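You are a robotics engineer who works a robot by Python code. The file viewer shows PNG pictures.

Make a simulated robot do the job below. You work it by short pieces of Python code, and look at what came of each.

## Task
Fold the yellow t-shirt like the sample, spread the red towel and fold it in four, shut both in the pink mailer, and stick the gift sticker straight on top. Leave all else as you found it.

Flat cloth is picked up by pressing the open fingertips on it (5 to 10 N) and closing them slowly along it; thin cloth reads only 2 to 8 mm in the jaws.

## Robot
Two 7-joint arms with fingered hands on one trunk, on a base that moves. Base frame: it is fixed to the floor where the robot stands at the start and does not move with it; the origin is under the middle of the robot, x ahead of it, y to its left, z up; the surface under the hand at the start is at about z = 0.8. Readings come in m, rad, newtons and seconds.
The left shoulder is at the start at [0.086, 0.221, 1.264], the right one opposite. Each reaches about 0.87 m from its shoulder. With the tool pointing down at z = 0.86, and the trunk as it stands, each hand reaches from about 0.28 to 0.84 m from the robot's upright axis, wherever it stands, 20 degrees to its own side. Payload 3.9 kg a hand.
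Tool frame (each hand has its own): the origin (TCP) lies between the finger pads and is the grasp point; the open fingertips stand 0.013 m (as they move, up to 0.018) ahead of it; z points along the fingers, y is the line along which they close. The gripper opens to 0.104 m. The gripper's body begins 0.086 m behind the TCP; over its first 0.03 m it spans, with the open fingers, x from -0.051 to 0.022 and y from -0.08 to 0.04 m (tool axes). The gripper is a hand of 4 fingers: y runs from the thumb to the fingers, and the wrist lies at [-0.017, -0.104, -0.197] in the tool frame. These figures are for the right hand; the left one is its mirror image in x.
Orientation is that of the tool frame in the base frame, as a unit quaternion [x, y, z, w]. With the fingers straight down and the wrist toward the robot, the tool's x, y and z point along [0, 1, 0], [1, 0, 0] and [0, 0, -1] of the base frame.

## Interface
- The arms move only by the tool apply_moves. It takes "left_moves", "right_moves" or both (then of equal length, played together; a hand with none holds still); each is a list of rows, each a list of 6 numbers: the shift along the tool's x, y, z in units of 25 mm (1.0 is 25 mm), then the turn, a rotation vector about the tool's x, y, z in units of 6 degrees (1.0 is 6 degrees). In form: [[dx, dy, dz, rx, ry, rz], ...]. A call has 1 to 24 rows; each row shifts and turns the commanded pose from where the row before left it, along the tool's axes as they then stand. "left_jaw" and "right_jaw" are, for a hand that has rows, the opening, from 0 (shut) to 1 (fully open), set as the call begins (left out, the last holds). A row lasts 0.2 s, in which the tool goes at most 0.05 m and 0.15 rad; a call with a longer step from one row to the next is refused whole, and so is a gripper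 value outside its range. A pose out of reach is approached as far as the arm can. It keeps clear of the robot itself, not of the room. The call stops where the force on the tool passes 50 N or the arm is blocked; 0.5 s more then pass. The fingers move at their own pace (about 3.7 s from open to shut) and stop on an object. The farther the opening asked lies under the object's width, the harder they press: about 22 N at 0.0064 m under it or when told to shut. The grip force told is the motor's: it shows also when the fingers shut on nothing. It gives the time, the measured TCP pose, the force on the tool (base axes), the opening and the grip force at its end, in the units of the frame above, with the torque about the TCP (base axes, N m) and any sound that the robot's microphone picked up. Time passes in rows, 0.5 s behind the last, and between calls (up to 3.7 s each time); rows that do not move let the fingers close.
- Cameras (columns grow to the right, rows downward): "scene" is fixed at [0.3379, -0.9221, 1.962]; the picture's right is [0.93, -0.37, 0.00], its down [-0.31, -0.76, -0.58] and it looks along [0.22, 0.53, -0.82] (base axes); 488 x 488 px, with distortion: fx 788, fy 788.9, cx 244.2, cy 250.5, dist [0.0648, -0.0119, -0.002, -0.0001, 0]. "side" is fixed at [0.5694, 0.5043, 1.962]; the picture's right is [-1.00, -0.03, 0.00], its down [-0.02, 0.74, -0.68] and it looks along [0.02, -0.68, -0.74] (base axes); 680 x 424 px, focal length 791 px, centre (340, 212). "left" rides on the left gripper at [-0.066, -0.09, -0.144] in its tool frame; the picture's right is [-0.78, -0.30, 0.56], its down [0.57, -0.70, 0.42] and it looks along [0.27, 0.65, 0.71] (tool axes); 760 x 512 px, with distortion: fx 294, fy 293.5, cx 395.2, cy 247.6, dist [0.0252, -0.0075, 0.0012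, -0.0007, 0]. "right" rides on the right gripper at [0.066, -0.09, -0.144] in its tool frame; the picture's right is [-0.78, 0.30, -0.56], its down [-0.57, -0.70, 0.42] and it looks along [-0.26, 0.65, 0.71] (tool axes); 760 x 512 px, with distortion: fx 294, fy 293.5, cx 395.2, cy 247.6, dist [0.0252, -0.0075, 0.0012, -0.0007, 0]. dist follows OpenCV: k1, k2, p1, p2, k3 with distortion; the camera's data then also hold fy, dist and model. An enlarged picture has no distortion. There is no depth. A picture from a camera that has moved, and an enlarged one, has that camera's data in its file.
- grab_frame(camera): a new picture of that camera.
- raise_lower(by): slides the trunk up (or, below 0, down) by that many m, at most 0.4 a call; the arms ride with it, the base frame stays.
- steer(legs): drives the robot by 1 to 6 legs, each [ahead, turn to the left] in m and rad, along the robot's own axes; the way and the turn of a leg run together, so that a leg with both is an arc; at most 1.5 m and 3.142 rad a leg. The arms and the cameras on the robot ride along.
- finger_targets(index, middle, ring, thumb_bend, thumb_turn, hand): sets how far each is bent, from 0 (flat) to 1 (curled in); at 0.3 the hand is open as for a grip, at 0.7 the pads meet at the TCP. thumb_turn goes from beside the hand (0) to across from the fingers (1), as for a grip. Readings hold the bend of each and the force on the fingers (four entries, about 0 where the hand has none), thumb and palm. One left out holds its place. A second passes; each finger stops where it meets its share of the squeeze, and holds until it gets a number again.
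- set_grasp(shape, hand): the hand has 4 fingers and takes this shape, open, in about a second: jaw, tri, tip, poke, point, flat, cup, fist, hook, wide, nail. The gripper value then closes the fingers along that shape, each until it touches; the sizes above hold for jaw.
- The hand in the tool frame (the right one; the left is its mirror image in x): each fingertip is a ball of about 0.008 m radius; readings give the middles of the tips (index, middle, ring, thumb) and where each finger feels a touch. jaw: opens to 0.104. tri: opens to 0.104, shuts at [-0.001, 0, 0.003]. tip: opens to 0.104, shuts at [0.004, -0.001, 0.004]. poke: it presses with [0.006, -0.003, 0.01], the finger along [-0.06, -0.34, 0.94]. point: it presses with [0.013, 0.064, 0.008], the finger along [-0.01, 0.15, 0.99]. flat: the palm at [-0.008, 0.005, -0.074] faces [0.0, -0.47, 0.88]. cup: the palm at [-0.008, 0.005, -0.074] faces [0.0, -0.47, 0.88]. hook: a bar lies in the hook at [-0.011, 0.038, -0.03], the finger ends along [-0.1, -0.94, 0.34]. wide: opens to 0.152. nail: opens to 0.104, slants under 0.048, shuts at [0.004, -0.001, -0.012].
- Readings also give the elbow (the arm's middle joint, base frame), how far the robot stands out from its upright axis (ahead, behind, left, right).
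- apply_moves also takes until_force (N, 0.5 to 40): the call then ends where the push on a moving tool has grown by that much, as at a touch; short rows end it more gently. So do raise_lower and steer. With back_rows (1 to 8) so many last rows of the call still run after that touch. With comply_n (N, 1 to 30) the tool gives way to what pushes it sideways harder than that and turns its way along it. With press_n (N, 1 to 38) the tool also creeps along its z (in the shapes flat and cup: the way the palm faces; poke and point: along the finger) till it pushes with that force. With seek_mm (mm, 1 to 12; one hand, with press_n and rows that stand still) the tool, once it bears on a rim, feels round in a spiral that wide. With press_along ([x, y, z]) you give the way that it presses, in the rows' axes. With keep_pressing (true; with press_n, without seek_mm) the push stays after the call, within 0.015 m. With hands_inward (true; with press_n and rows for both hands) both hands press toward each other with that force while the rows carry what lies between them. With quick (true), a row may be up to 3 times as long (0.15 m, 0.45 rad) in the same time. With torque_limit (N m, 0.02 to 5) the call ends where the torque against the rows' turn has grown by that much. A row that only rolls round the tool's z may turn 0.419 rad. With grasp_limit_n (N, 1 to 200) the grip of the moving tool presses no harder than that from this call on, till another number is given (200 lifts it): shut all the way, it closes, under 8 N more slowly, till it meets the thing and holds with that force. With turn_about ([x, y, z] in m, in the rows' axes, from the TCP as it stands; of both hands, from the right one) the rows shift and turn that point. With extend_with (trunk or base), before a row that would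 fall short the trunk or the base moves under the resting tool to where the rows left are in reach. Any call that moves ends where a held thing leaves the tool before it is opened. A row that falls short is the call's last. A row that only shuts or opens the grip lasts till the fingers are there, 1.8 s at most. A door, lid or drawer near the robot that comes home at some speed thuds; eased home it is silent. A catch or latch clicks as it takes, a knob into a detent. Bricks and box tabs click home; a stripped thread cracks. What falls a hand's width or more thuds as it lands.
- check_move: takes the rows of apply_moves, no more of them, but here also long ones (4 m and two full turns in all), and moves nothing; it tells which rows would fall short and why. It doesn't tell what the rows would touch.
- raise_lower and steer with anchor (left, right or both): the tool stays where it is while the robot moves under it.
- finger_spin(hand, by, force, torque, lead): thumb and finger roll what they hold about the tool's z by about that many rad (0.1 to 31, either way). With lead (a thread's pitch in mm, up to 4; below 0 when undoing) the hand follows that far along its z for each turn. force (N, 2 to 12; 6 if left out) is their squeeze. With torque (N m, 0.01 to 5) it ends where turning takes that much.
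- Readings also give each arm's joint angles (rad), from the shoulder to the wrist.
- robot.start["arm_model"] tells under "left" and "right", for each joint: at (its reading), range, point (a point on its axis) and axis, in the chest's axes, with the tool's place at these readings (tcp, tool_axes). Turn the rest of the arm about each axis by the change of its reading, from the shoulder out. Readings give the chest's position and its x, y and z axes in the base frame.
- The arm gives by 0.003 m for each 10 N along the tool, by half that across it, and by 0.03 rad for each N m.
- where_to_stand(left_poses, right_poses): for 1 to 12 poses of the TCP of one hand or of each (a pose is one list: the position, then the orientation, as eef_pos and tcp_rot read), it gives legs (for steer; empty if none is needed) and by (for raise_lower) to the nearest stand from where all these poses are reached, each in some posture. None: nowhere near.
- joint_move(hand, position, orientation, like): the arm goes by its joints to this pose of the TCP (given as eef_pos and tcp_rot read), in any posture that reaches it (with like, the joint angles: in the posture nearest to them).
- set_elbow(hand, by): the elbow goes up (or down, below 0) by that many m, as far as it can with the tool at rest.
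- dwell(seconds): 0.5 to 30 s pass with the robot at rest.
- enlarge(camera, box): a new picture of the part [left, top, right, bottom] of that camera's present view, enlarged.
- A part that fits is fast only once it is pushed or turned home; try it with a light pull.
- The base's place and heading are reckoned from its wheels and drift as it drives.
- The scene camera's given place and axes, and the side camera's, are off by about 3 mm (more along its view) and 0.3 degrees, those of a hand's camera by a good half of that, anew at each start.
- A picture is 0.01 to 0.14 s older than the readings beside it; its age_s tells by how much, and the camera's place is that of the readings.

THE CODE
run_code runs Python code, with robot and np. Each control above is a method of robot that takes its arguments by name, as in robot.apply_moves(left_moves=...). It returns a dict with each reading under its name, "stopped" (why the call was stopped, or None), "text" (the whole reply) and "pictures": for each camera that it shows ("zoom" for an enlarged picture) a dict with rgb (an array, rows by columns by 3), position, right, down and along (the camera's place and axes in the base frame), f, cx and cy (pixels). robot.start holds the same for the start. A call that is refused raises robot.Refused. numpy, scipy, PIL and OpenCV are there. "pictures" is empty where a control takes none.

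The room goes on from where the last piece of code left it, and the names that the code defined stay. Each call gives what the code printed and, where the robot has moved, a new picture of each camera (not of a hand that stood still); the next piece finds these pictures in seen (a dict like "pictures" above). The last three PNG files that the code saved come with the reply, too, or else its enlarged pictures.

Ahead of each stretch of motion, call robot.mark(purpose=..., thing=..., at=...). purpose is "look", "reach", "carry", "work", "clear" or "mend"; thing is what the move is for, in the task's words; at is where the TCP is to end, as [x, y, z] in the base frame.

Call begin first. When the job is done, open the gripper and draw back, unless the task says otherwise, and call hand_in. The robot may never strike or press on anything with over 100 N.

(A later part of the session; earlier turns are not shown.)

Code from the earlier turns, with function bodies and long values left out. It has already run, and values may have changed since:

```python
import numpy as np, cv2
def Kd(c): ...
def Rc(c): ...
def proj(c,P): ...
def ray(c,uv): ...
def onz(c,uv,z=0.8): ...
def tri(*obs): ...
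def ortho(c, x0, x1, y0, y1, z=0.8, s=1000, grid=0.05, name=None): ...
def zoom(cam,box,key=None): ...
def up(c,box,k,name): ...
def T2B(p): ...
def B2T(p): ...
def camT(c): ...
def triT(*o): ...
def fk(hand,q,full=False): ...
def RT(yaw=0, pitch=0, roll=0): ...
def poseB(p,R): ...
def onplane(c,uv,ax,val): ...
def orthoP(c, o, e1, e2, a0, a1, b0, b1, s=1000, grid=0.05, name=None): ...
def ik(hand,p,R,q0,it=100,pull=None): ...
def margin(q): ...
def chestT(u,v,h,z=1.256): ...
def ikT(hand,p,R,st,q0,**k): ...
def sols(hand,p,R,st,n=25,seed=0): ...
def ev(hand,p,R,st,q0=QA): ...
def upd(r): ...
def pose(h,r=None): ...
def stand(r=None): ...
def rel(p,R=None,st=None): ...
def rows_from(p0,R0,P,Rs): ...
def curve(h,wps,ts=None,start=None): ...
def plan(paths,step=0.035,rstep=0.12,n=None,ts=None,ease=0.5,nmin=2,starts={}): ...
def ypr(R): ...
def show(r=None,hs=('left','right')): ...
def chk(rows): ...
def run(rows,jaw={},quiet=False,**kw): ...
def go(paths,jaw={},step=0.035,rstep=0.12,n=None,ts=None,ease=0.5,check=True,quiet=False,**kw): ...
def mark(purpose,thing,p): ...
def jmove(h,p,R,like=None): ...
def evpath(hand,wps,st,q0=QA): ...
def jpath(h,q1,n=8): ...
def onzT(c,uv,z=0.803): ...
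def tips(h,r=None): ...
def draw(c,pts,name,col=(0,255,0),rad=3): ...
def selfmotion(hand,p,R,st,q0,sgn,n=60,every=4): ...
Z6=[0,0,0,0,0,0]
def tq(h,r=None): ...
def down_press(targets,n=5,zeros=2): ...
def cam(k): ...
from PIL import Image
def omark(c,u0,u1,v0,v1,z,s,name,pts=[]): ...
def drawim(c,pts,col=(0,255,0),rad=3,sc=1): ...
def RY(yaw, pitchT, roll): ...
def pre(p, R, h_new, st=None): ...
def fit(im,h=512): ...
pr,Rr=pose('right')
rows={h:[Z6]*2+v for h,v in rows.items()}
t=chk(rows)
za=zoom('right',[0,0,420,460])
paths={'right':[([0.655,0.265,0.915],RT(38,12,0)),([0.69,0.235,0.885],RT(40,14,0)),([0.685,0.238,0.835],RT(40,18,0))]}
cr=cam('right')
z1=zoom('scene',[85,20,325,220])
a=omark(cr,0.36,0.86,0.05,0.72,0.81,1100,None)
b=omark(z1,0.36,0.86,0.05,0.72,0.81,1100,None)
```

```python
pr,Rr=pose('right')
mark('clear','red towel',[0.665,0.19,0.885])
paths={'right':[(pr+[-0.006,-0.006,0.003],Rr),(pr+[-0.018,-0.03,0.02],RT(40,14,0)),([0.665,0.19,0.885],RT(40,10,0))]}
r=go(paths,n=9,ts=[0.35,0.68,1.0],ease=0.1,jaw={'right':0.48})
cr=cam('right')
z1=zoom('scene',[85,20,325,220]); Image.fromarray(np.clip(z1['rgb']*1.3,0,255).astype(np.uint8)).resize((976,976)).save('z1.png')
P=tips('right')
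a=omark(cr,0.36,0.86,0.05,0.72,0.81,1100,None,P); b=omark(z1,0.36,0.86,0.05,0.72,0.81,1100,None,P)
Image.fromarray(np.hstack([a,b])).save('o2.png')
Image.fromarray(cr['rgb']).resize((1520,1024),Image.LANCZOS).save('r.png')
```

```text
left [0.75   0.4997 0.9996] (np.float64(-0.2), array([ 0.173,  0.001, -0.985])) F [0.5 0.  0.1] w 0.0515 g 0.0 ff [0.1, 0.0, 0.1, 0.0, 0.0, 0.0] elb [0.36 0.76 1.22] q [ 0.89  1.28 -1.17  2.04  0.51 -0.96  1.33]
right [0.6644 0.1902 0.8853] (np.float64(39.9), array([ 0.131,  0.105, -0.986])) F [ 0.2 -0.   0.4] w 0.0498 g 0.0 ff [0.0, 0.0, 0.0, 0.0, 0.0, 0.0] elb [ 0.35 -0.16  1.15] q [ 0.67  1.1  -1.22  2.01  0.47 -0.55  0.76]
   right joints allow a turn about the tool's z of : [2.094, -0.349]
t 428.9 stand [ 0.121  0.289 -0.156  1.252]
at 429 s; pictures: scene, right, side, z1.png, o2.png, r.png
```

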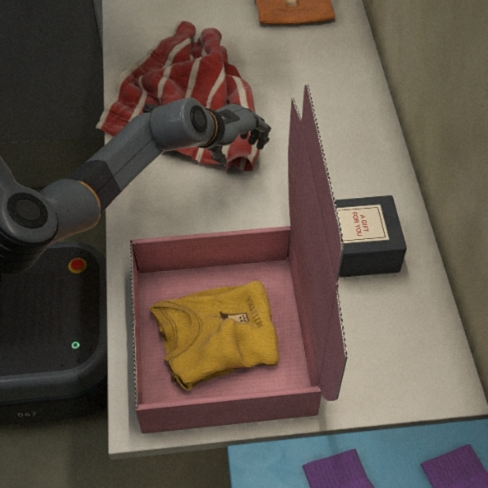

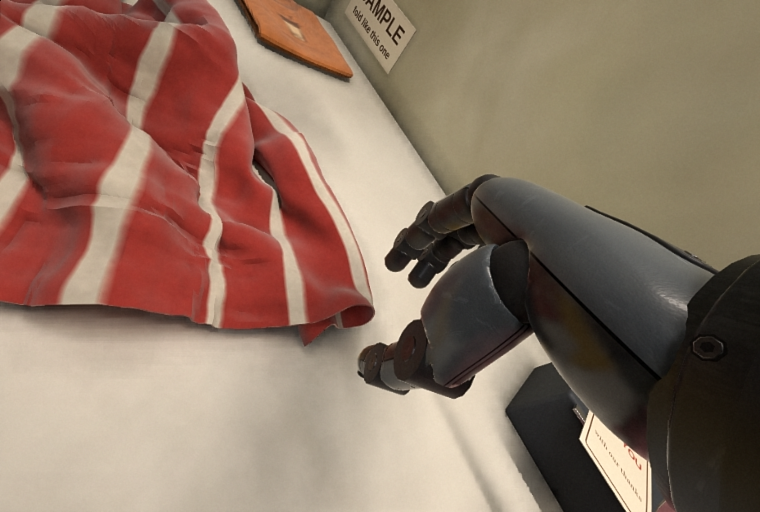

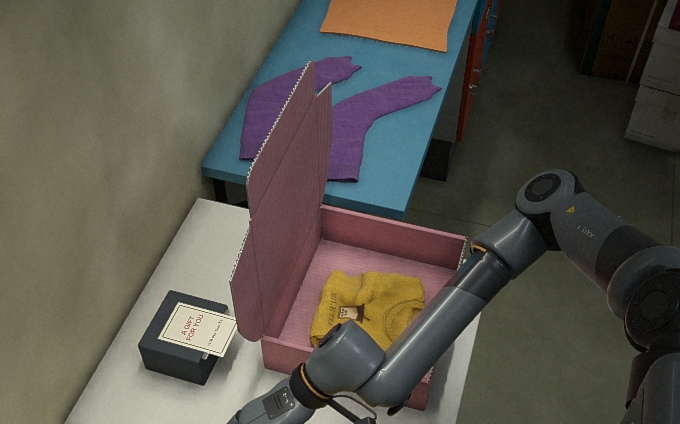

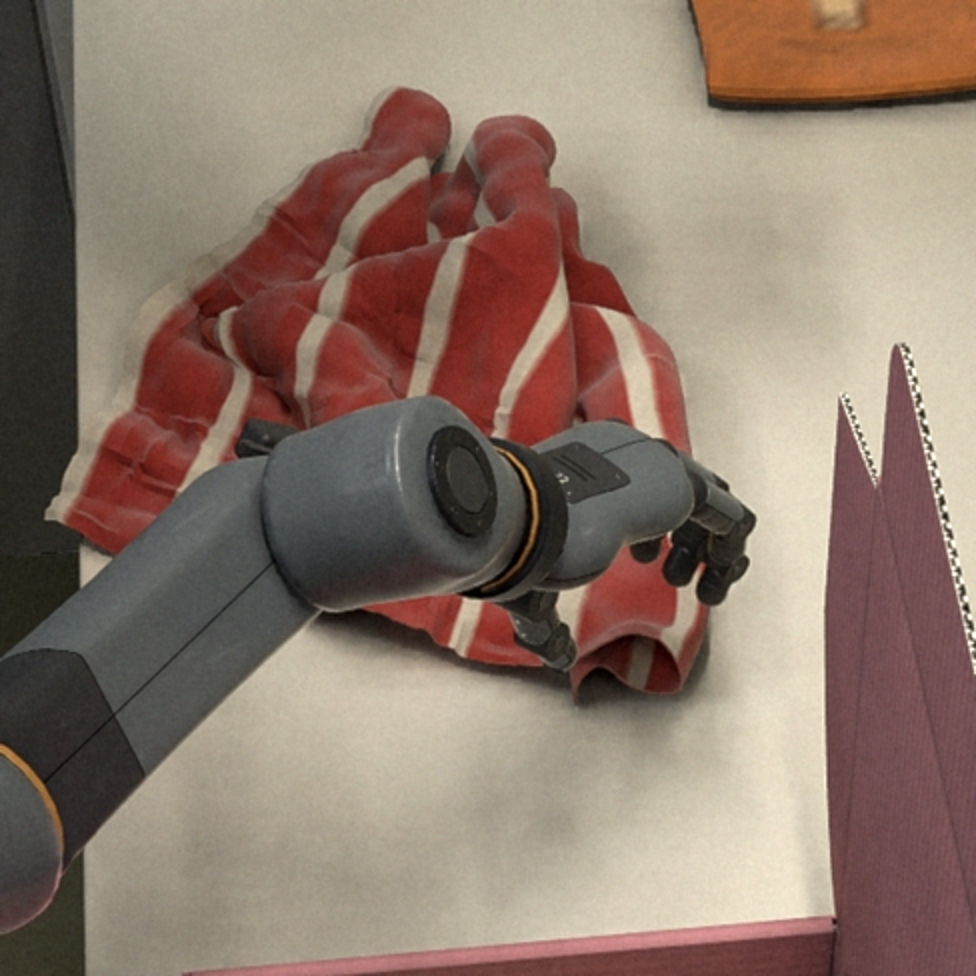

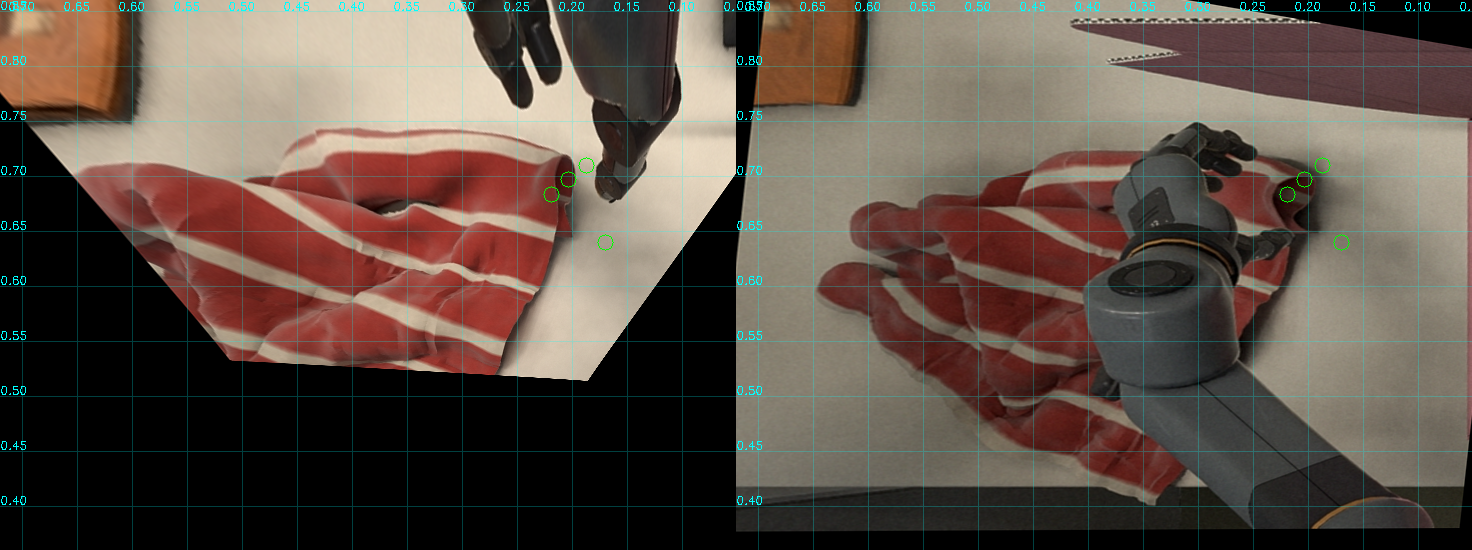

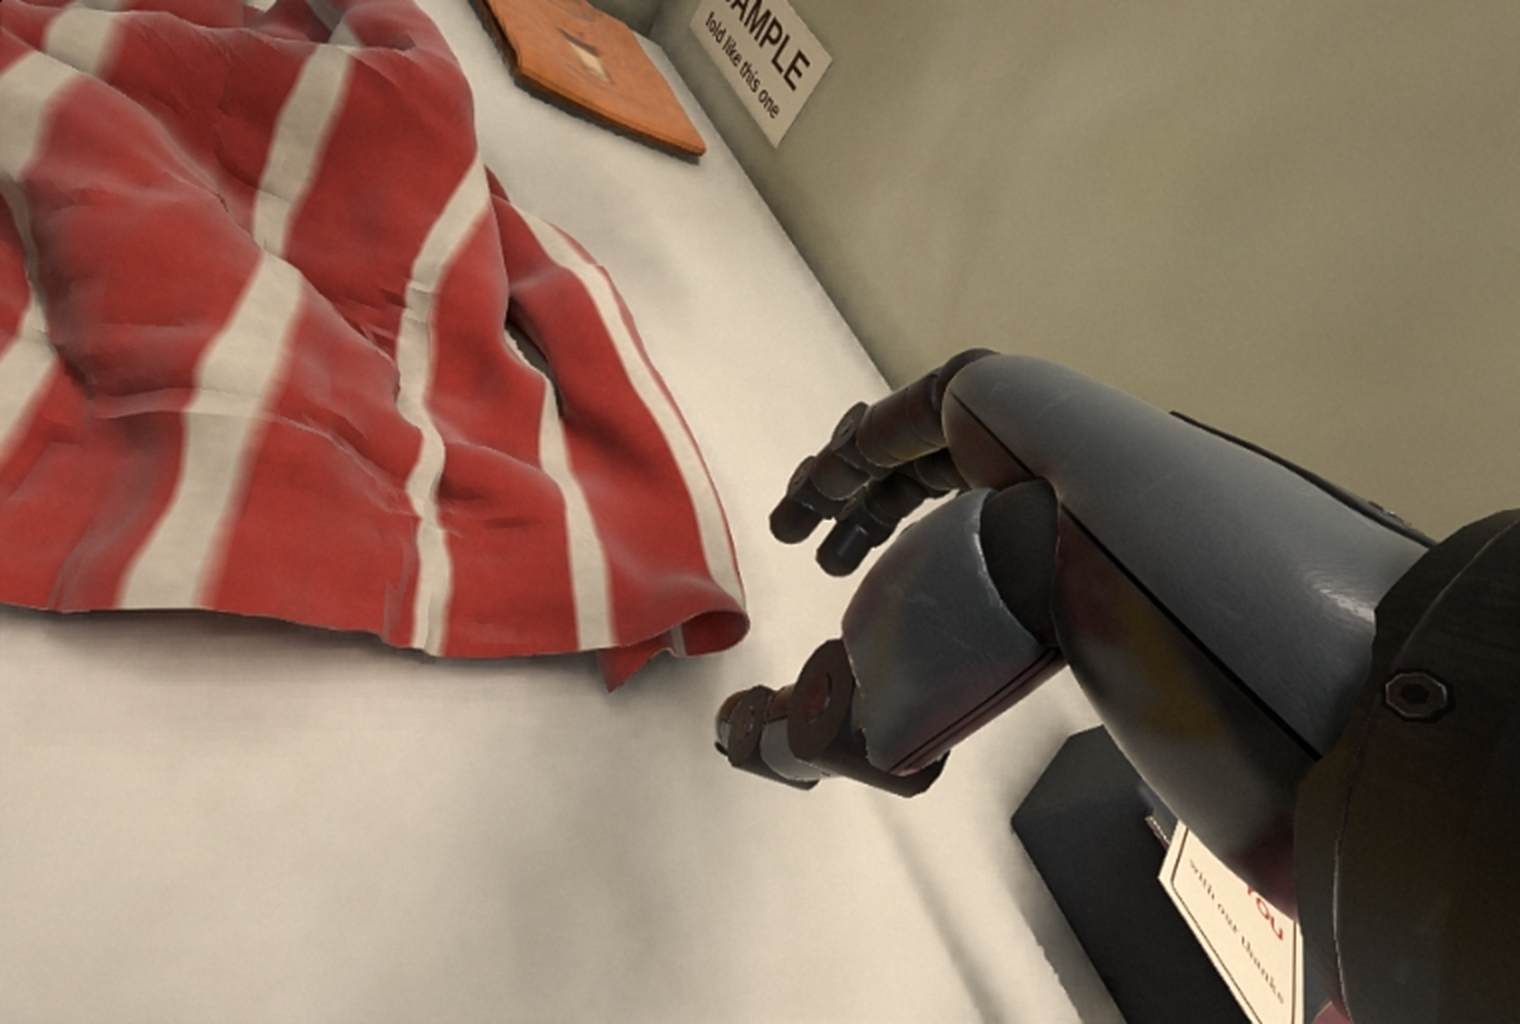

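```python
za=zoom('right',[265,280,392,365]); Image.fromarray(np.clip(za['rgb']*1.4,0,255).astype(np.uint8)).resize((1140,766),Image.LANCZOS).save('za.png')
zb=zoom('scene',[205,140,275,200]); Image.fromarray(np.clip(zb['rgb']*1.6,0,255).astype(np.uint8)).resize((976,976),Image.LANCZOS).save('zb.png')
print(za['rgb'].shape,zb['rgb'].shape)
print(triT((cr,(305,345)),(z1,(577/2,706/2))))
```

```text
(511, 760, 3) (488, 488, 3)
(array([0.6515, 0.2013, 0.7977]), [0.0008, 0.0008])
at 429 s; pictures: za.png, zb.png
```

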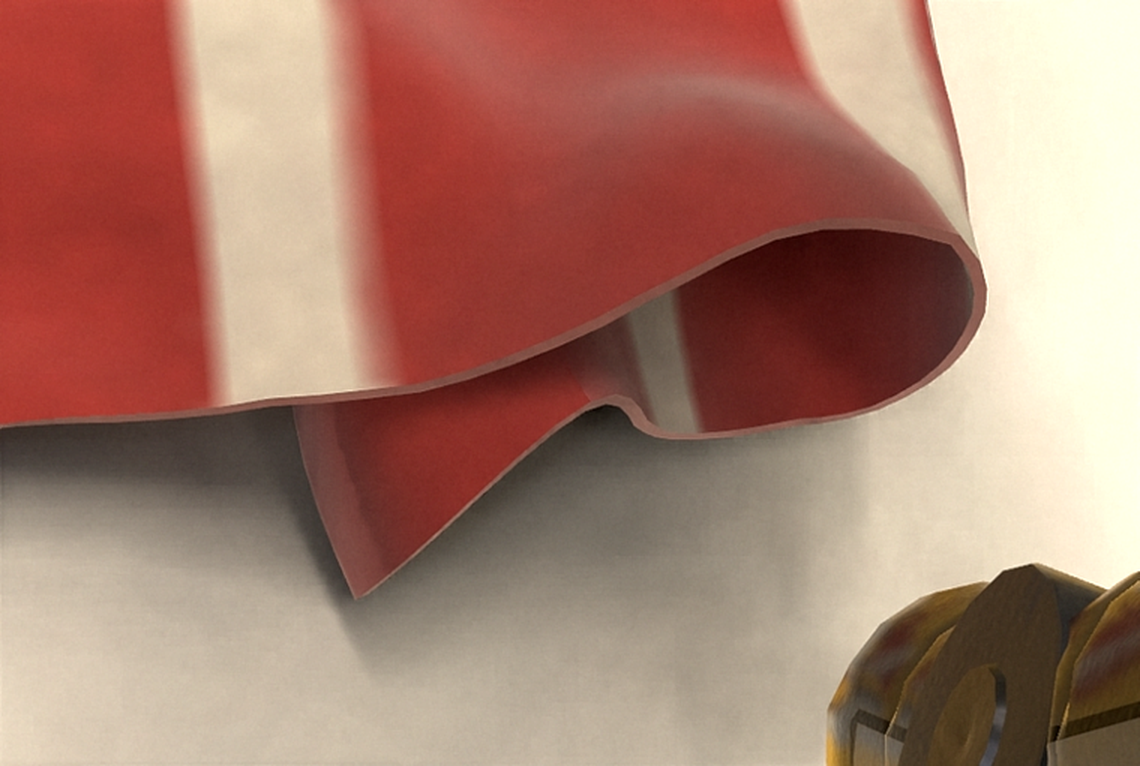

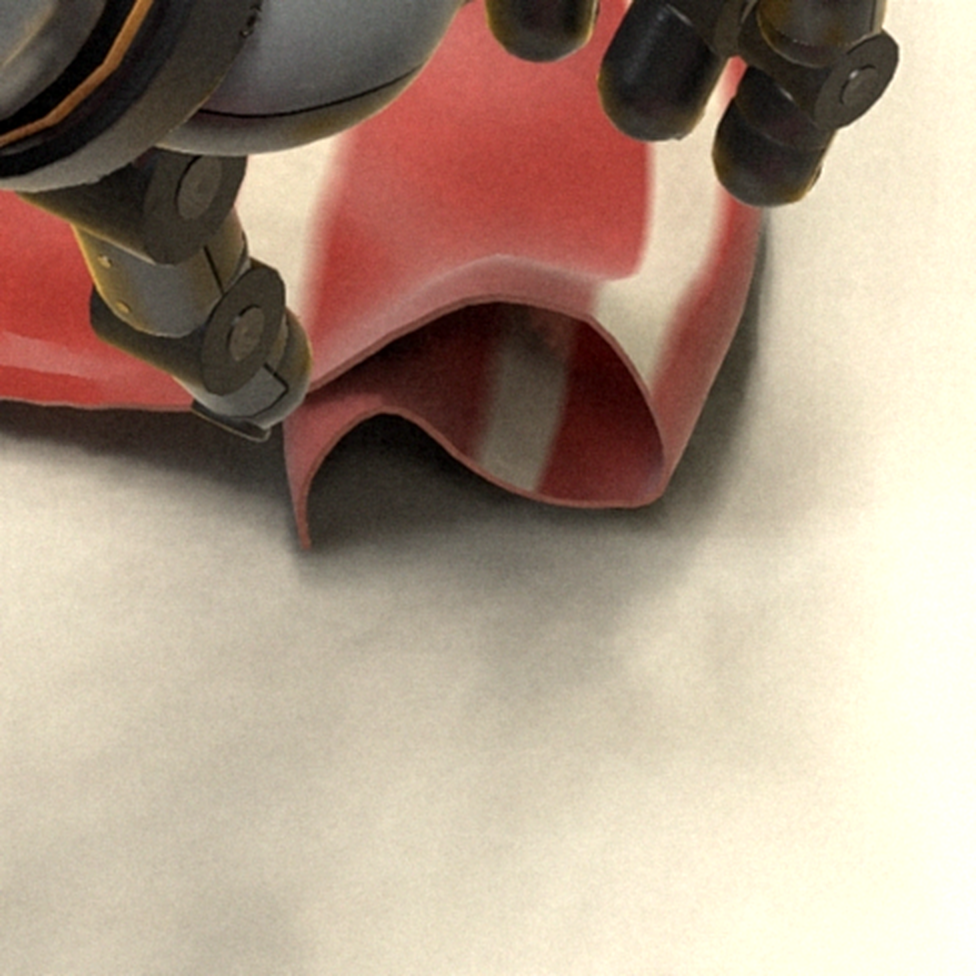

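```python
print('loop top',triT((za,(830/1.5,226/1.5)),(zb,(520/2,302/2))))
RL=RT(-28,16,0); RR=RT(58,18,0)
paths={'left':[([0.68,0.425,0.935],RT(-8,10,0)),([0.54,0.375,0.905],RT(-22,12,0)),([0.43,0.355,0.86],RL)],
       'right':[([0.666,0.193,0.882],RT(46,12,0)),([0.672,0.203,0.872],RT(54,16,0)),([0.678,0.212,0.858],RR)]}
mark('reach','red towel',[0.42,0.345,0.818])
r=go(paths,step=0.034,ts=[0.3,0.65,1.0],ease=0.4,jaw={'left':0.4,'right':0.42})
cr=cam('right'); cl=cam('left')
z1=zoom('scene',[85,20,325,220])
P=np.r_[tips('left')[[0,1,3]],tips('right')]; print(P.round(3))
a=omark(cl,0.36,0.76,0.12,0.46,0.815,1500,None,P); b=omark(cr,0.36,0.76,0.12,0.46,0.82,1500,None,P); c=omark(z1,0.36,0.76,0.12,0.46,0.815,1500,None,P)
Image.fromarray(np.hstack([a,b,c])).save('o2.png')
Image.fromarray(cl['rgb']).resize((1520,1024),Image.LANCZOS).save('l.png')
```

```text
loop top (array([0.6817, 0.2085, 0.8368]), [0.0005, 0.0005])
left [0.4299 0.3545 0.8606] (np.float64(-28.0), array([ 0.245, -0.131, -0.961])) F [0.4 0.1 0.1] w 0.0391 g 0.1 ff [0.0, 0.1, 0.0, 0.1, 0.0, 0.0] elb [0.25 0.77 1.12] q [ 0.25  1.19 -1.55  2.38 -0.76 -0.94  1.59]
right [0.6787 0.2122 0.8585] (np.float64(57.6), array([ 0.163,  0.266, -0.95 ])) F [-0.3 -0.2  0.8] w 0.0439 g 0.0 ff [0.0, 0.0, 0.1, 0.0, 0.1, 0.0] elb [ 0.39 -0.15  1.18] q [ 0.91  1.08 -1.53  1.82  0.76 -0.07  0.42]
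   left joints allow a turn about the tool's z of : [3.491, -2.094]
   right joints allow a turn about the tool's z of : [2.443, -5.061]
t 432.8 stand [ 0.121  0.289 -0.156  1.251]
[[0.451 0.333 0.865]
 [0.46  0.351 0.865]
 [0.407 0.367 0.849]
 [0.687 0.241 0.864]
 [0.703 0.231 0.864]
 [0.721 0.219 0.867]
 [0.663 0.189 0.846]]
at 433 s; pictures: scene, right, left, side, o2.png, l.png
```

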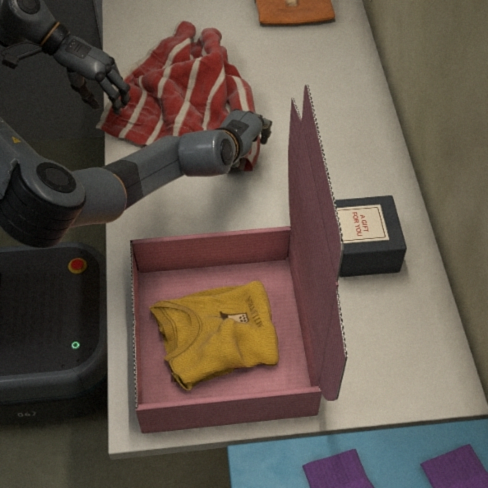

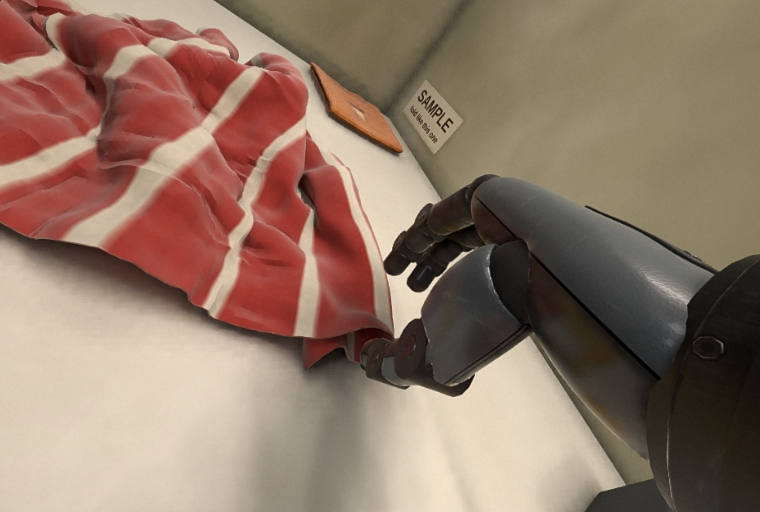

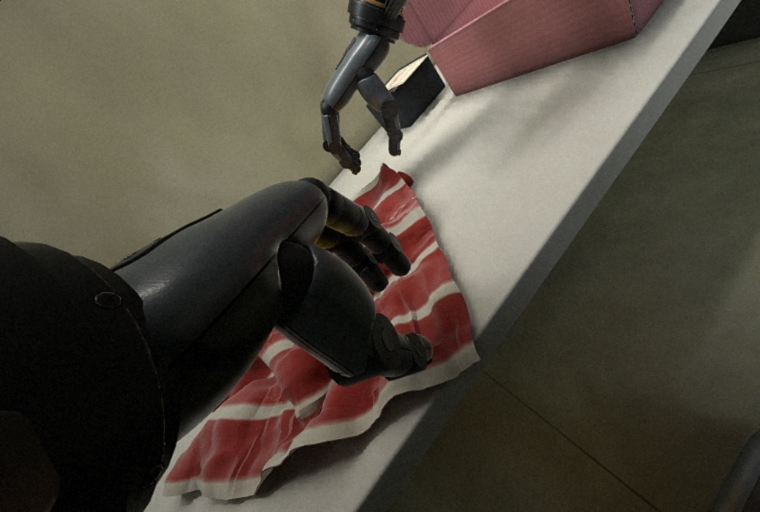

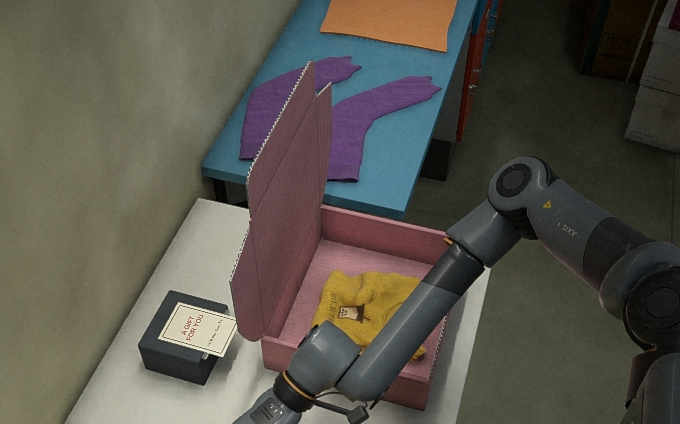

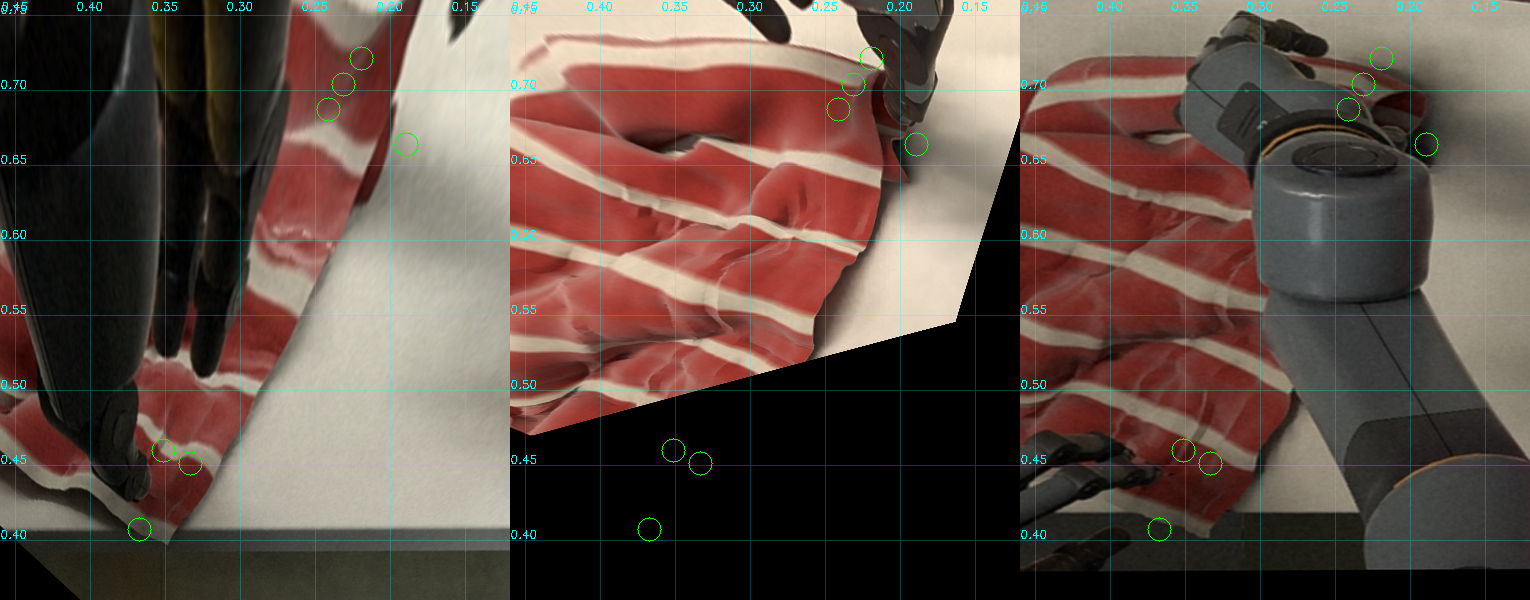

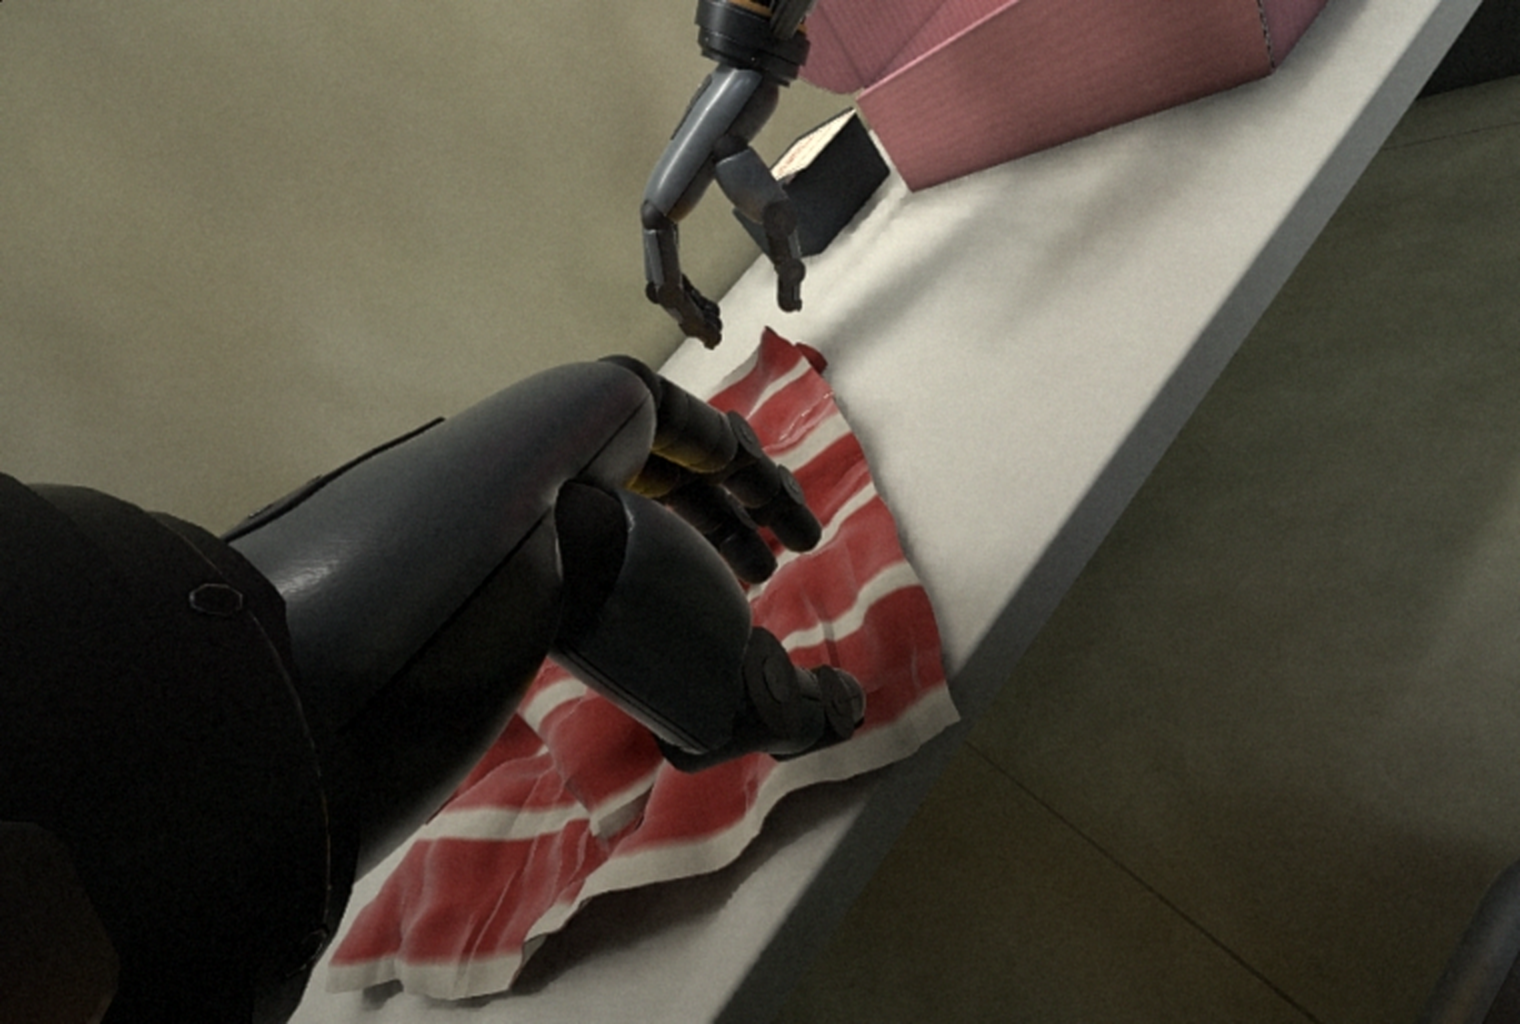

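```python
print('B',triT((cl,(479,359)),(z1,(46/2,519/2))))
r=go({'left':[([0.414,0.357,0.84],RL),([0.412,0.356,0.8145],RL)],'right':[([0.687,0.217,0.848],RR),([0.689,0.220,0.8295],RR)]},n=5,ts=[0.5,1.0],ease=0.3,quiet=True)
print(r['stopped'],tq('left'),tq('right')); print(np.r_[tips('left')[[0,1,3]],tips('right')].round(3))
cr0=cam('right'); cl0=cam('left')
r=go({'left':[([0.423,0.350,0.815],RL)],'right':[([0.693,0.228,0.8295],RR)]},n=5,ease=0,jaw={'left':0.12,'right':0.12})
cr=cam('right'); cl=cam('left')
Image.fromarray(np.vstack([np.hstack([cl0['rgb'],cr0['rgb']]),np.hstack([cl['rgb'],cr['rgb']])])).save('l.png')
z1=zoom('scene',[85,60,285,200]); Image.fromarray(np.clip(z1['rgb']*1.4,0,255).astype(np.uint8)).resize((976,976)).save('z1.png')
```

```text
B (array([0.4026, 0.3471, 0.8044]), [0.0023, 0.0023])
None (array([ 0.06,  0.51, -0.48]), array([ 0.099, -0.003,  0.02 ])) (array([-0.01,  0.05, -0.61]), array([ 0.056,  0.004, -0.02 ]))
[[0.433 0.334 0.819]
 [0.442 0.352 0.819]
 [0.39  0.368 0.803]
 [0.697 0.249 0.835]
 [0.713 0.239 0.835]
 [0.731 0.228 0.839]
 [0.674 0.197 0.817]]
left [0.4235 0.3504 0.815 ] (np.float64(-28.0), array([ 0.244, -0.129, -0.961])) F [-0.   0.5  0.8] w 0.0112 g 0.0 ff [0.0, 0.1, 0.1, 0.0, 0.0, 0.0] elb [0.25 0.75 1.1 ] q [ 0.22  1.1  -1.57  2.22 -0.84 -0.9   1.66]
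right [0.6934 0.2285 0.8294] (np.float64(58.2), array([ 0.158,  0.257, -0.953])) F [-0.5 -0.5  0.6] w 0.0103 g 5.0 ff [0.0, 0.0, 0.0, 0.0, 0.1, 0.1] elb [ 0.4  -0.12  1.16] q [ 0.93  0.96 -1.57  1.68  0.78 -0.04  0.4 ]
   left joints allow a turn about the tool's z of : [3.84, -2.269]
   right joints allow a turn about the tool's z of : [2.094, -5.236]
t 435.8 stand [ 0.121  0.289 -0.156  1.252]
at 437 s; pictures: scene, right, left, side, l.png, z1.png
```

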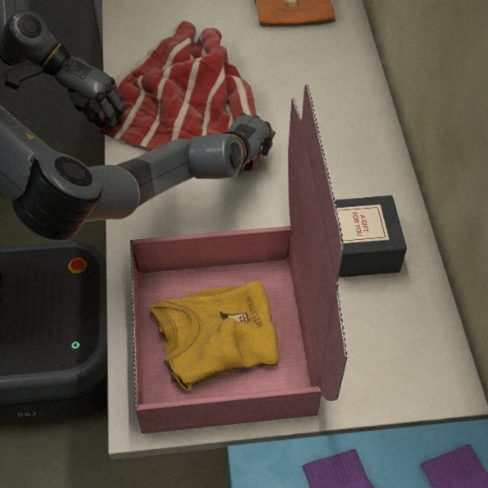

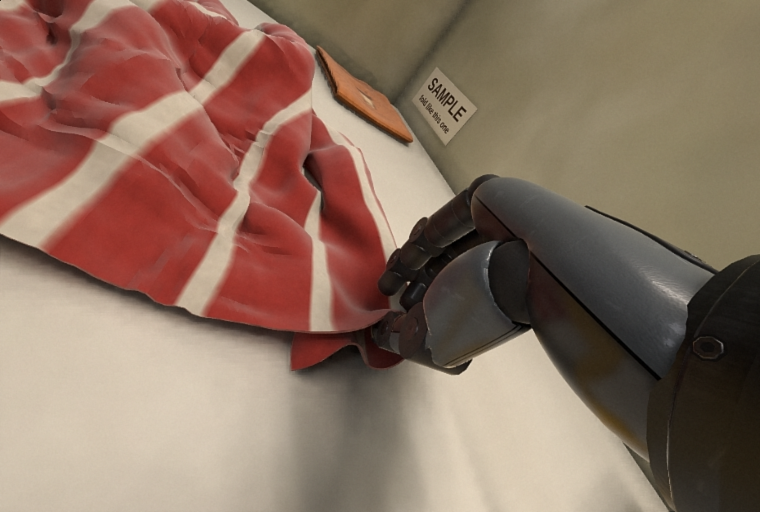

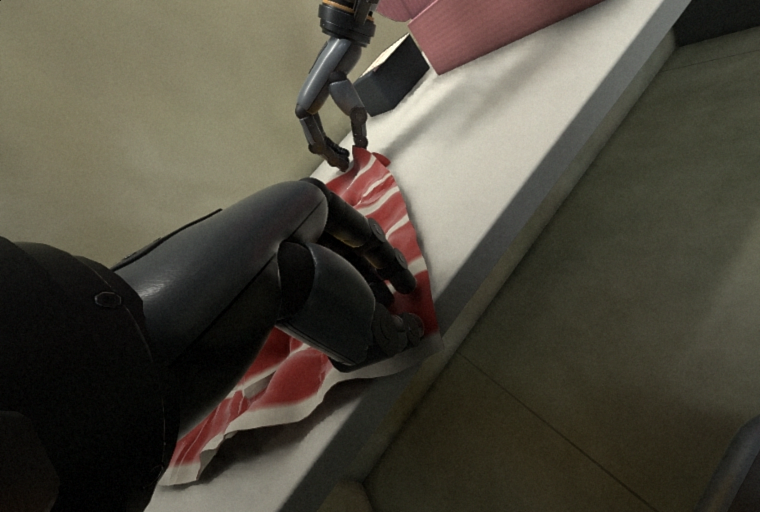

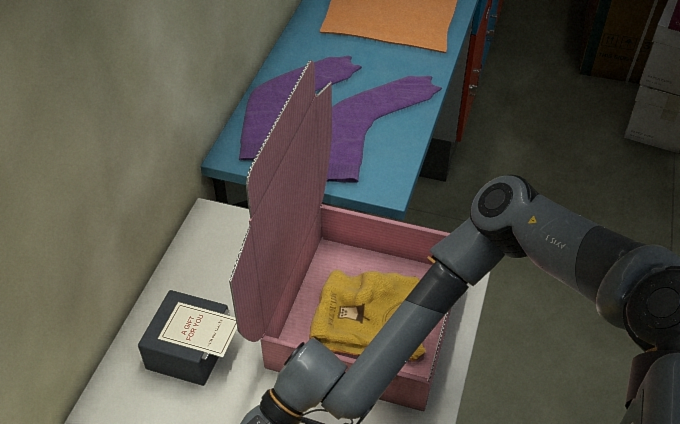

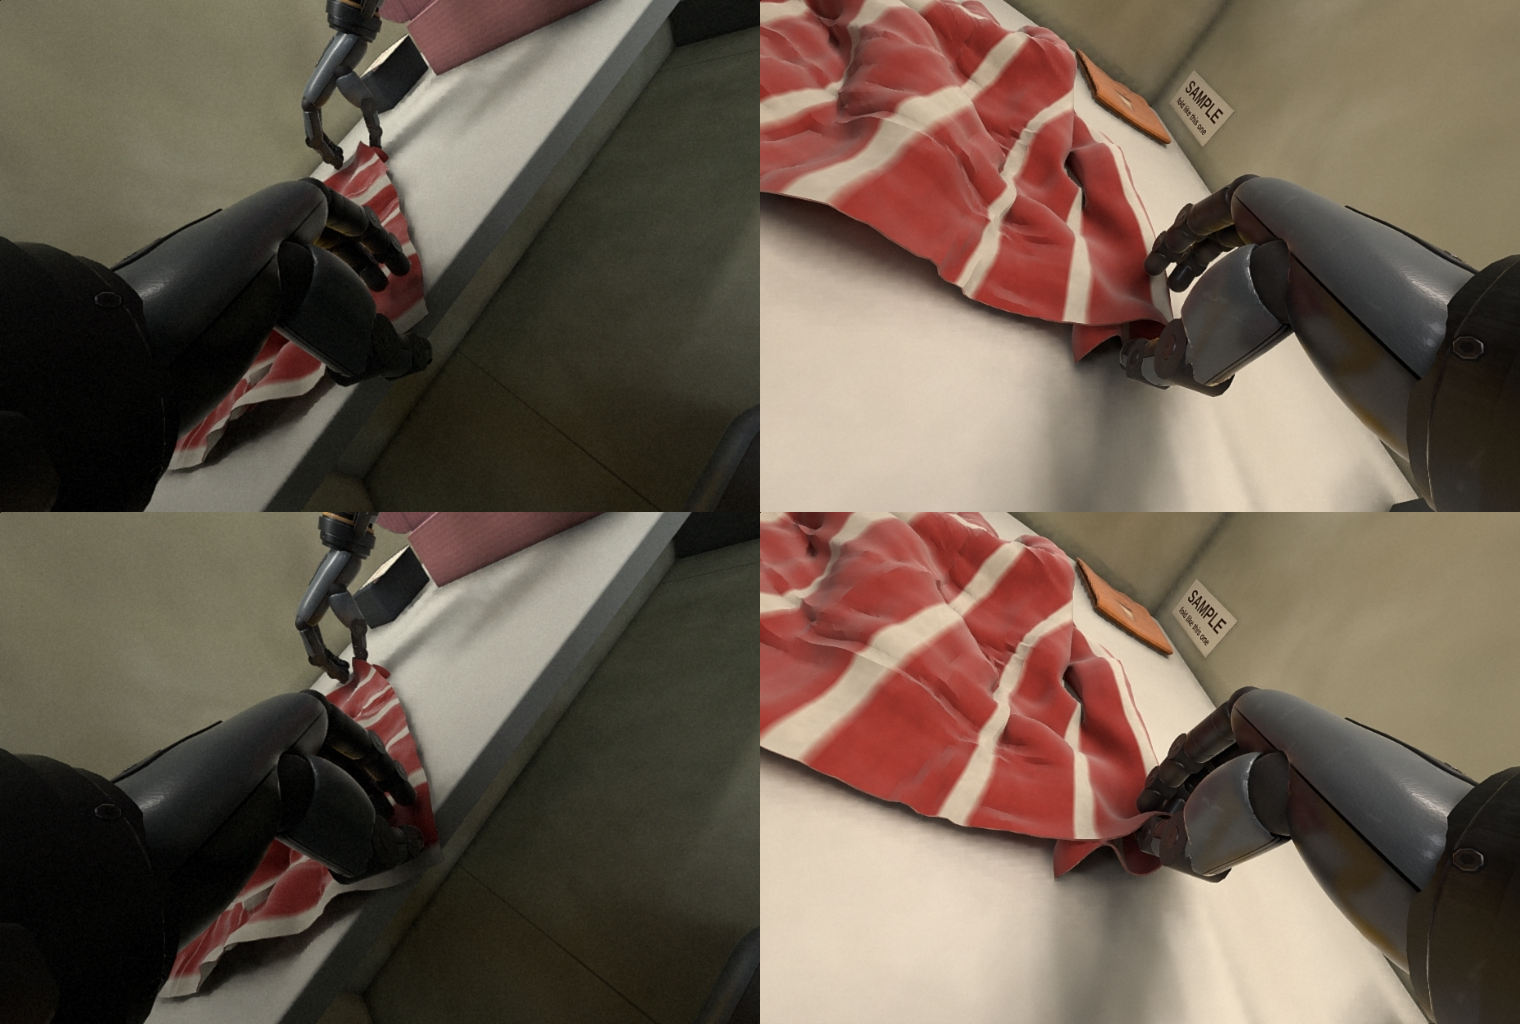

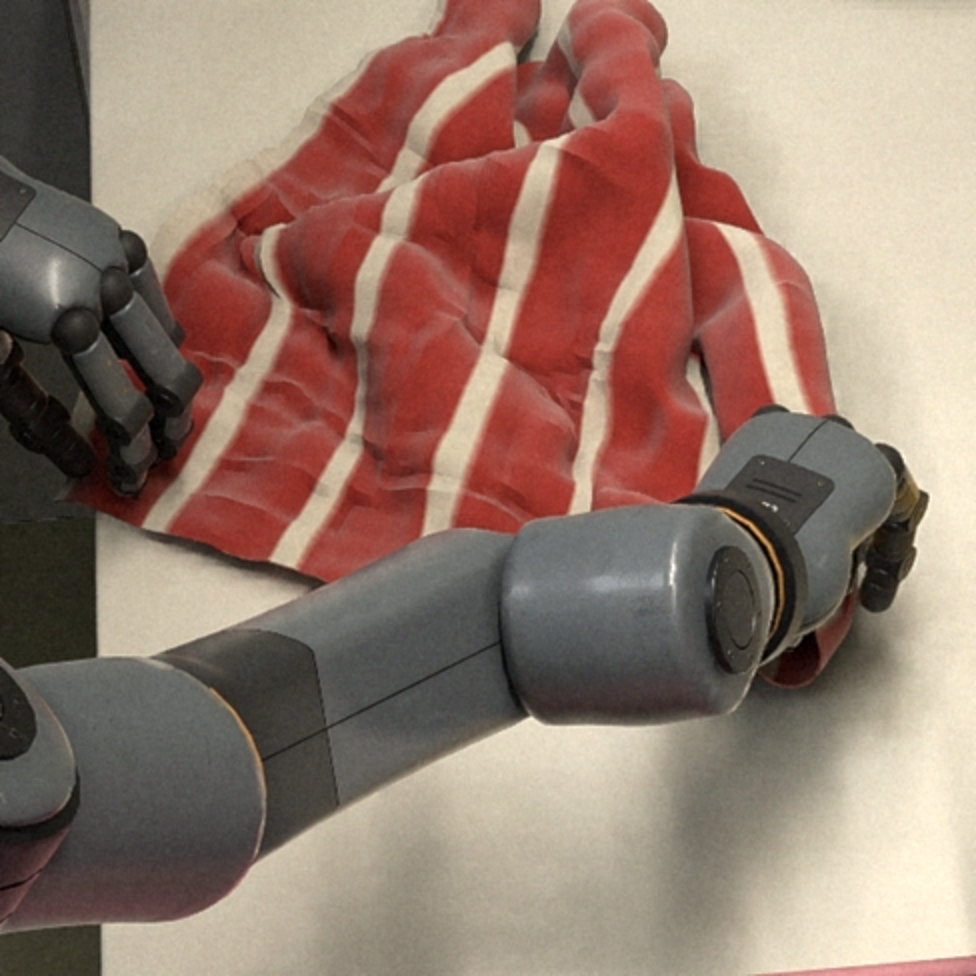

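```python
show()
cl=cam('left'); cr=cam('right'); cs=cam('scene'); cd=cam('side')
Image.fromarray(np.vstack([cl['rgb'],cr['rgb']])).save('a.png')
z1=zoom('scene',[60,20,330,260]); z2=zoom('side',[150,150,500,424])
Image.fromarray(z1['rgb']).save('b.png'); Image.fromarray(z2['rgb']).save('c.png')
print(tips('left').round(3),tips('right').round(3))
```

```text
left [0.4235 0.3504 0.815 ] (np.float64(-28.0), array([ 0.244, -0.129, -0.961])) F [-0.   0.5  0.8] w 0.0112 g 0.0 ff [0.0, 0.1, 0.1, 0.0, 0.0, 0.0] elb [0.25 0.75 1.1 ] q [ 0.22  1.1  -1.57  2.22 -0.84 -0.9   1.66]
right [0.6934 0.2285 0.8294] (np.float64(58.2), array([ 0.158,  0.257, -0.953])) F [-0.5 -0.5  0.6] w 0.0103 g 5.0 ff [0.0, 0.0, 0.0, 0.0, 0.1, 0.1] elb [ 0.4  -0.12  1.16] q [ 0.93  0.96 -1.57  1.68  0.78 -0.04  0.4 ]
   left joints allow a turn about the tool's z of : [3.84, -2.269]
   right joints allow a turn about the tool's z of : [2.094, -5.236]
t 435.8 stand [ 0.121  0.289 -0.156  1.252]
[[0.433 0.337 0.815]
 [0.442 0.353 0.816]
 [0.418 0.387 0.864]
 [0.413 0.356 0.808]] [[0.692 0.242 0.829]
 [0.708 0.231 0.831]
 [0.723 0.219 0.831]
 [0.691 0.226 0.829]]
at 437 s; pictures: a.png, b.png, c.png
```

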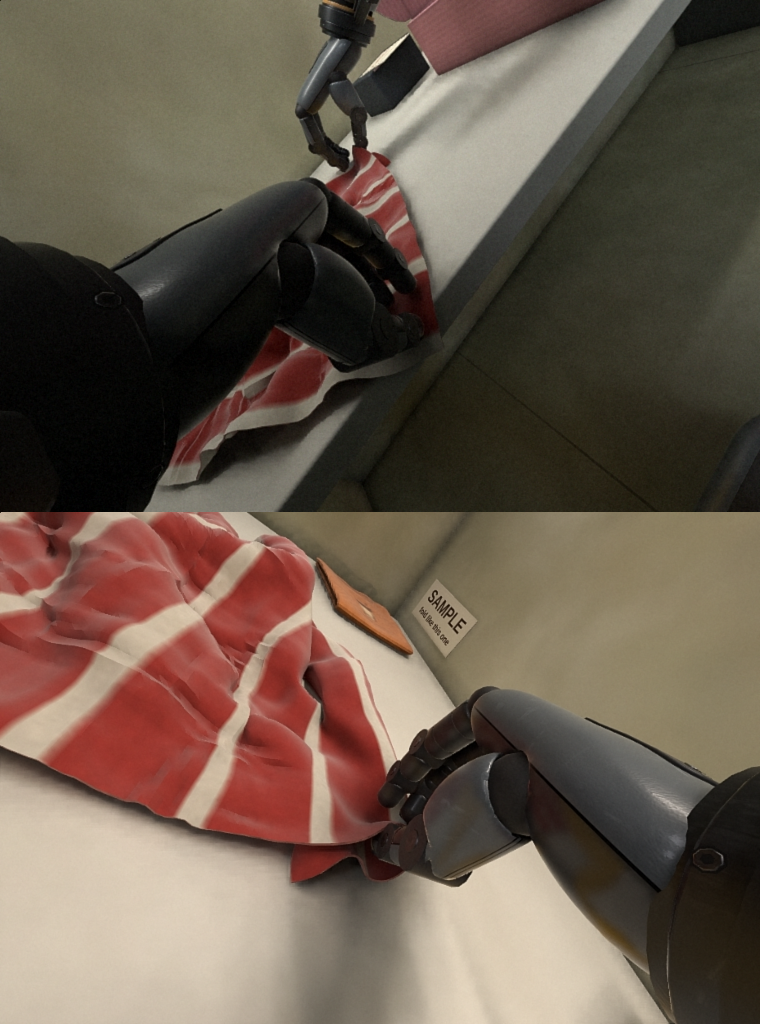

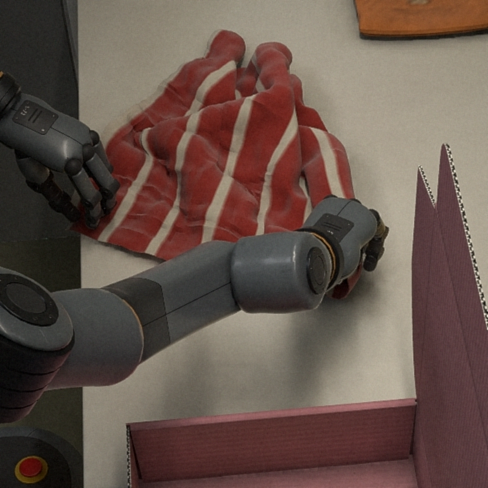

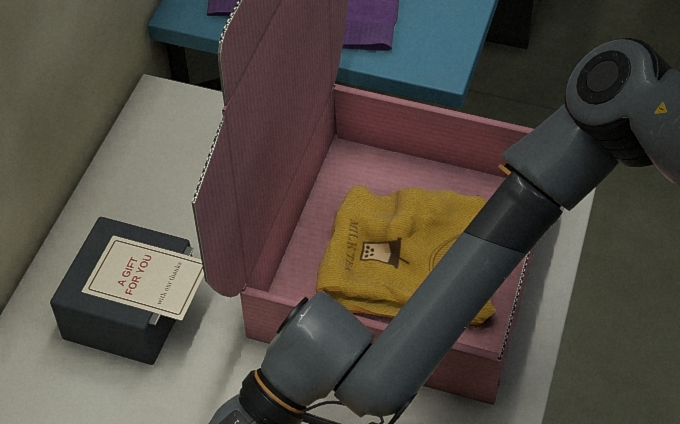

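```python
zl=zoom('left',[320,250,480,400]); Image.fromarray(zl['rgb']).save('a.png')
zs=zoom('scene',[85,95,165,175]); Image.fromarray(zs['rgb']).save('b.png')
im=omark(zoom('scene',[85,20,325,220]),0.36,0.78,0.15,0.70,0.805,1500,'c.png',list(tips('left'))+list(tips('right')))
print(zl['rgb'].shape,zs['rgb'].shape)
```

```text
(511, 760, 3) (488, 488, 3)
at 437 s; pictures: a.png, b.png, c.png
```

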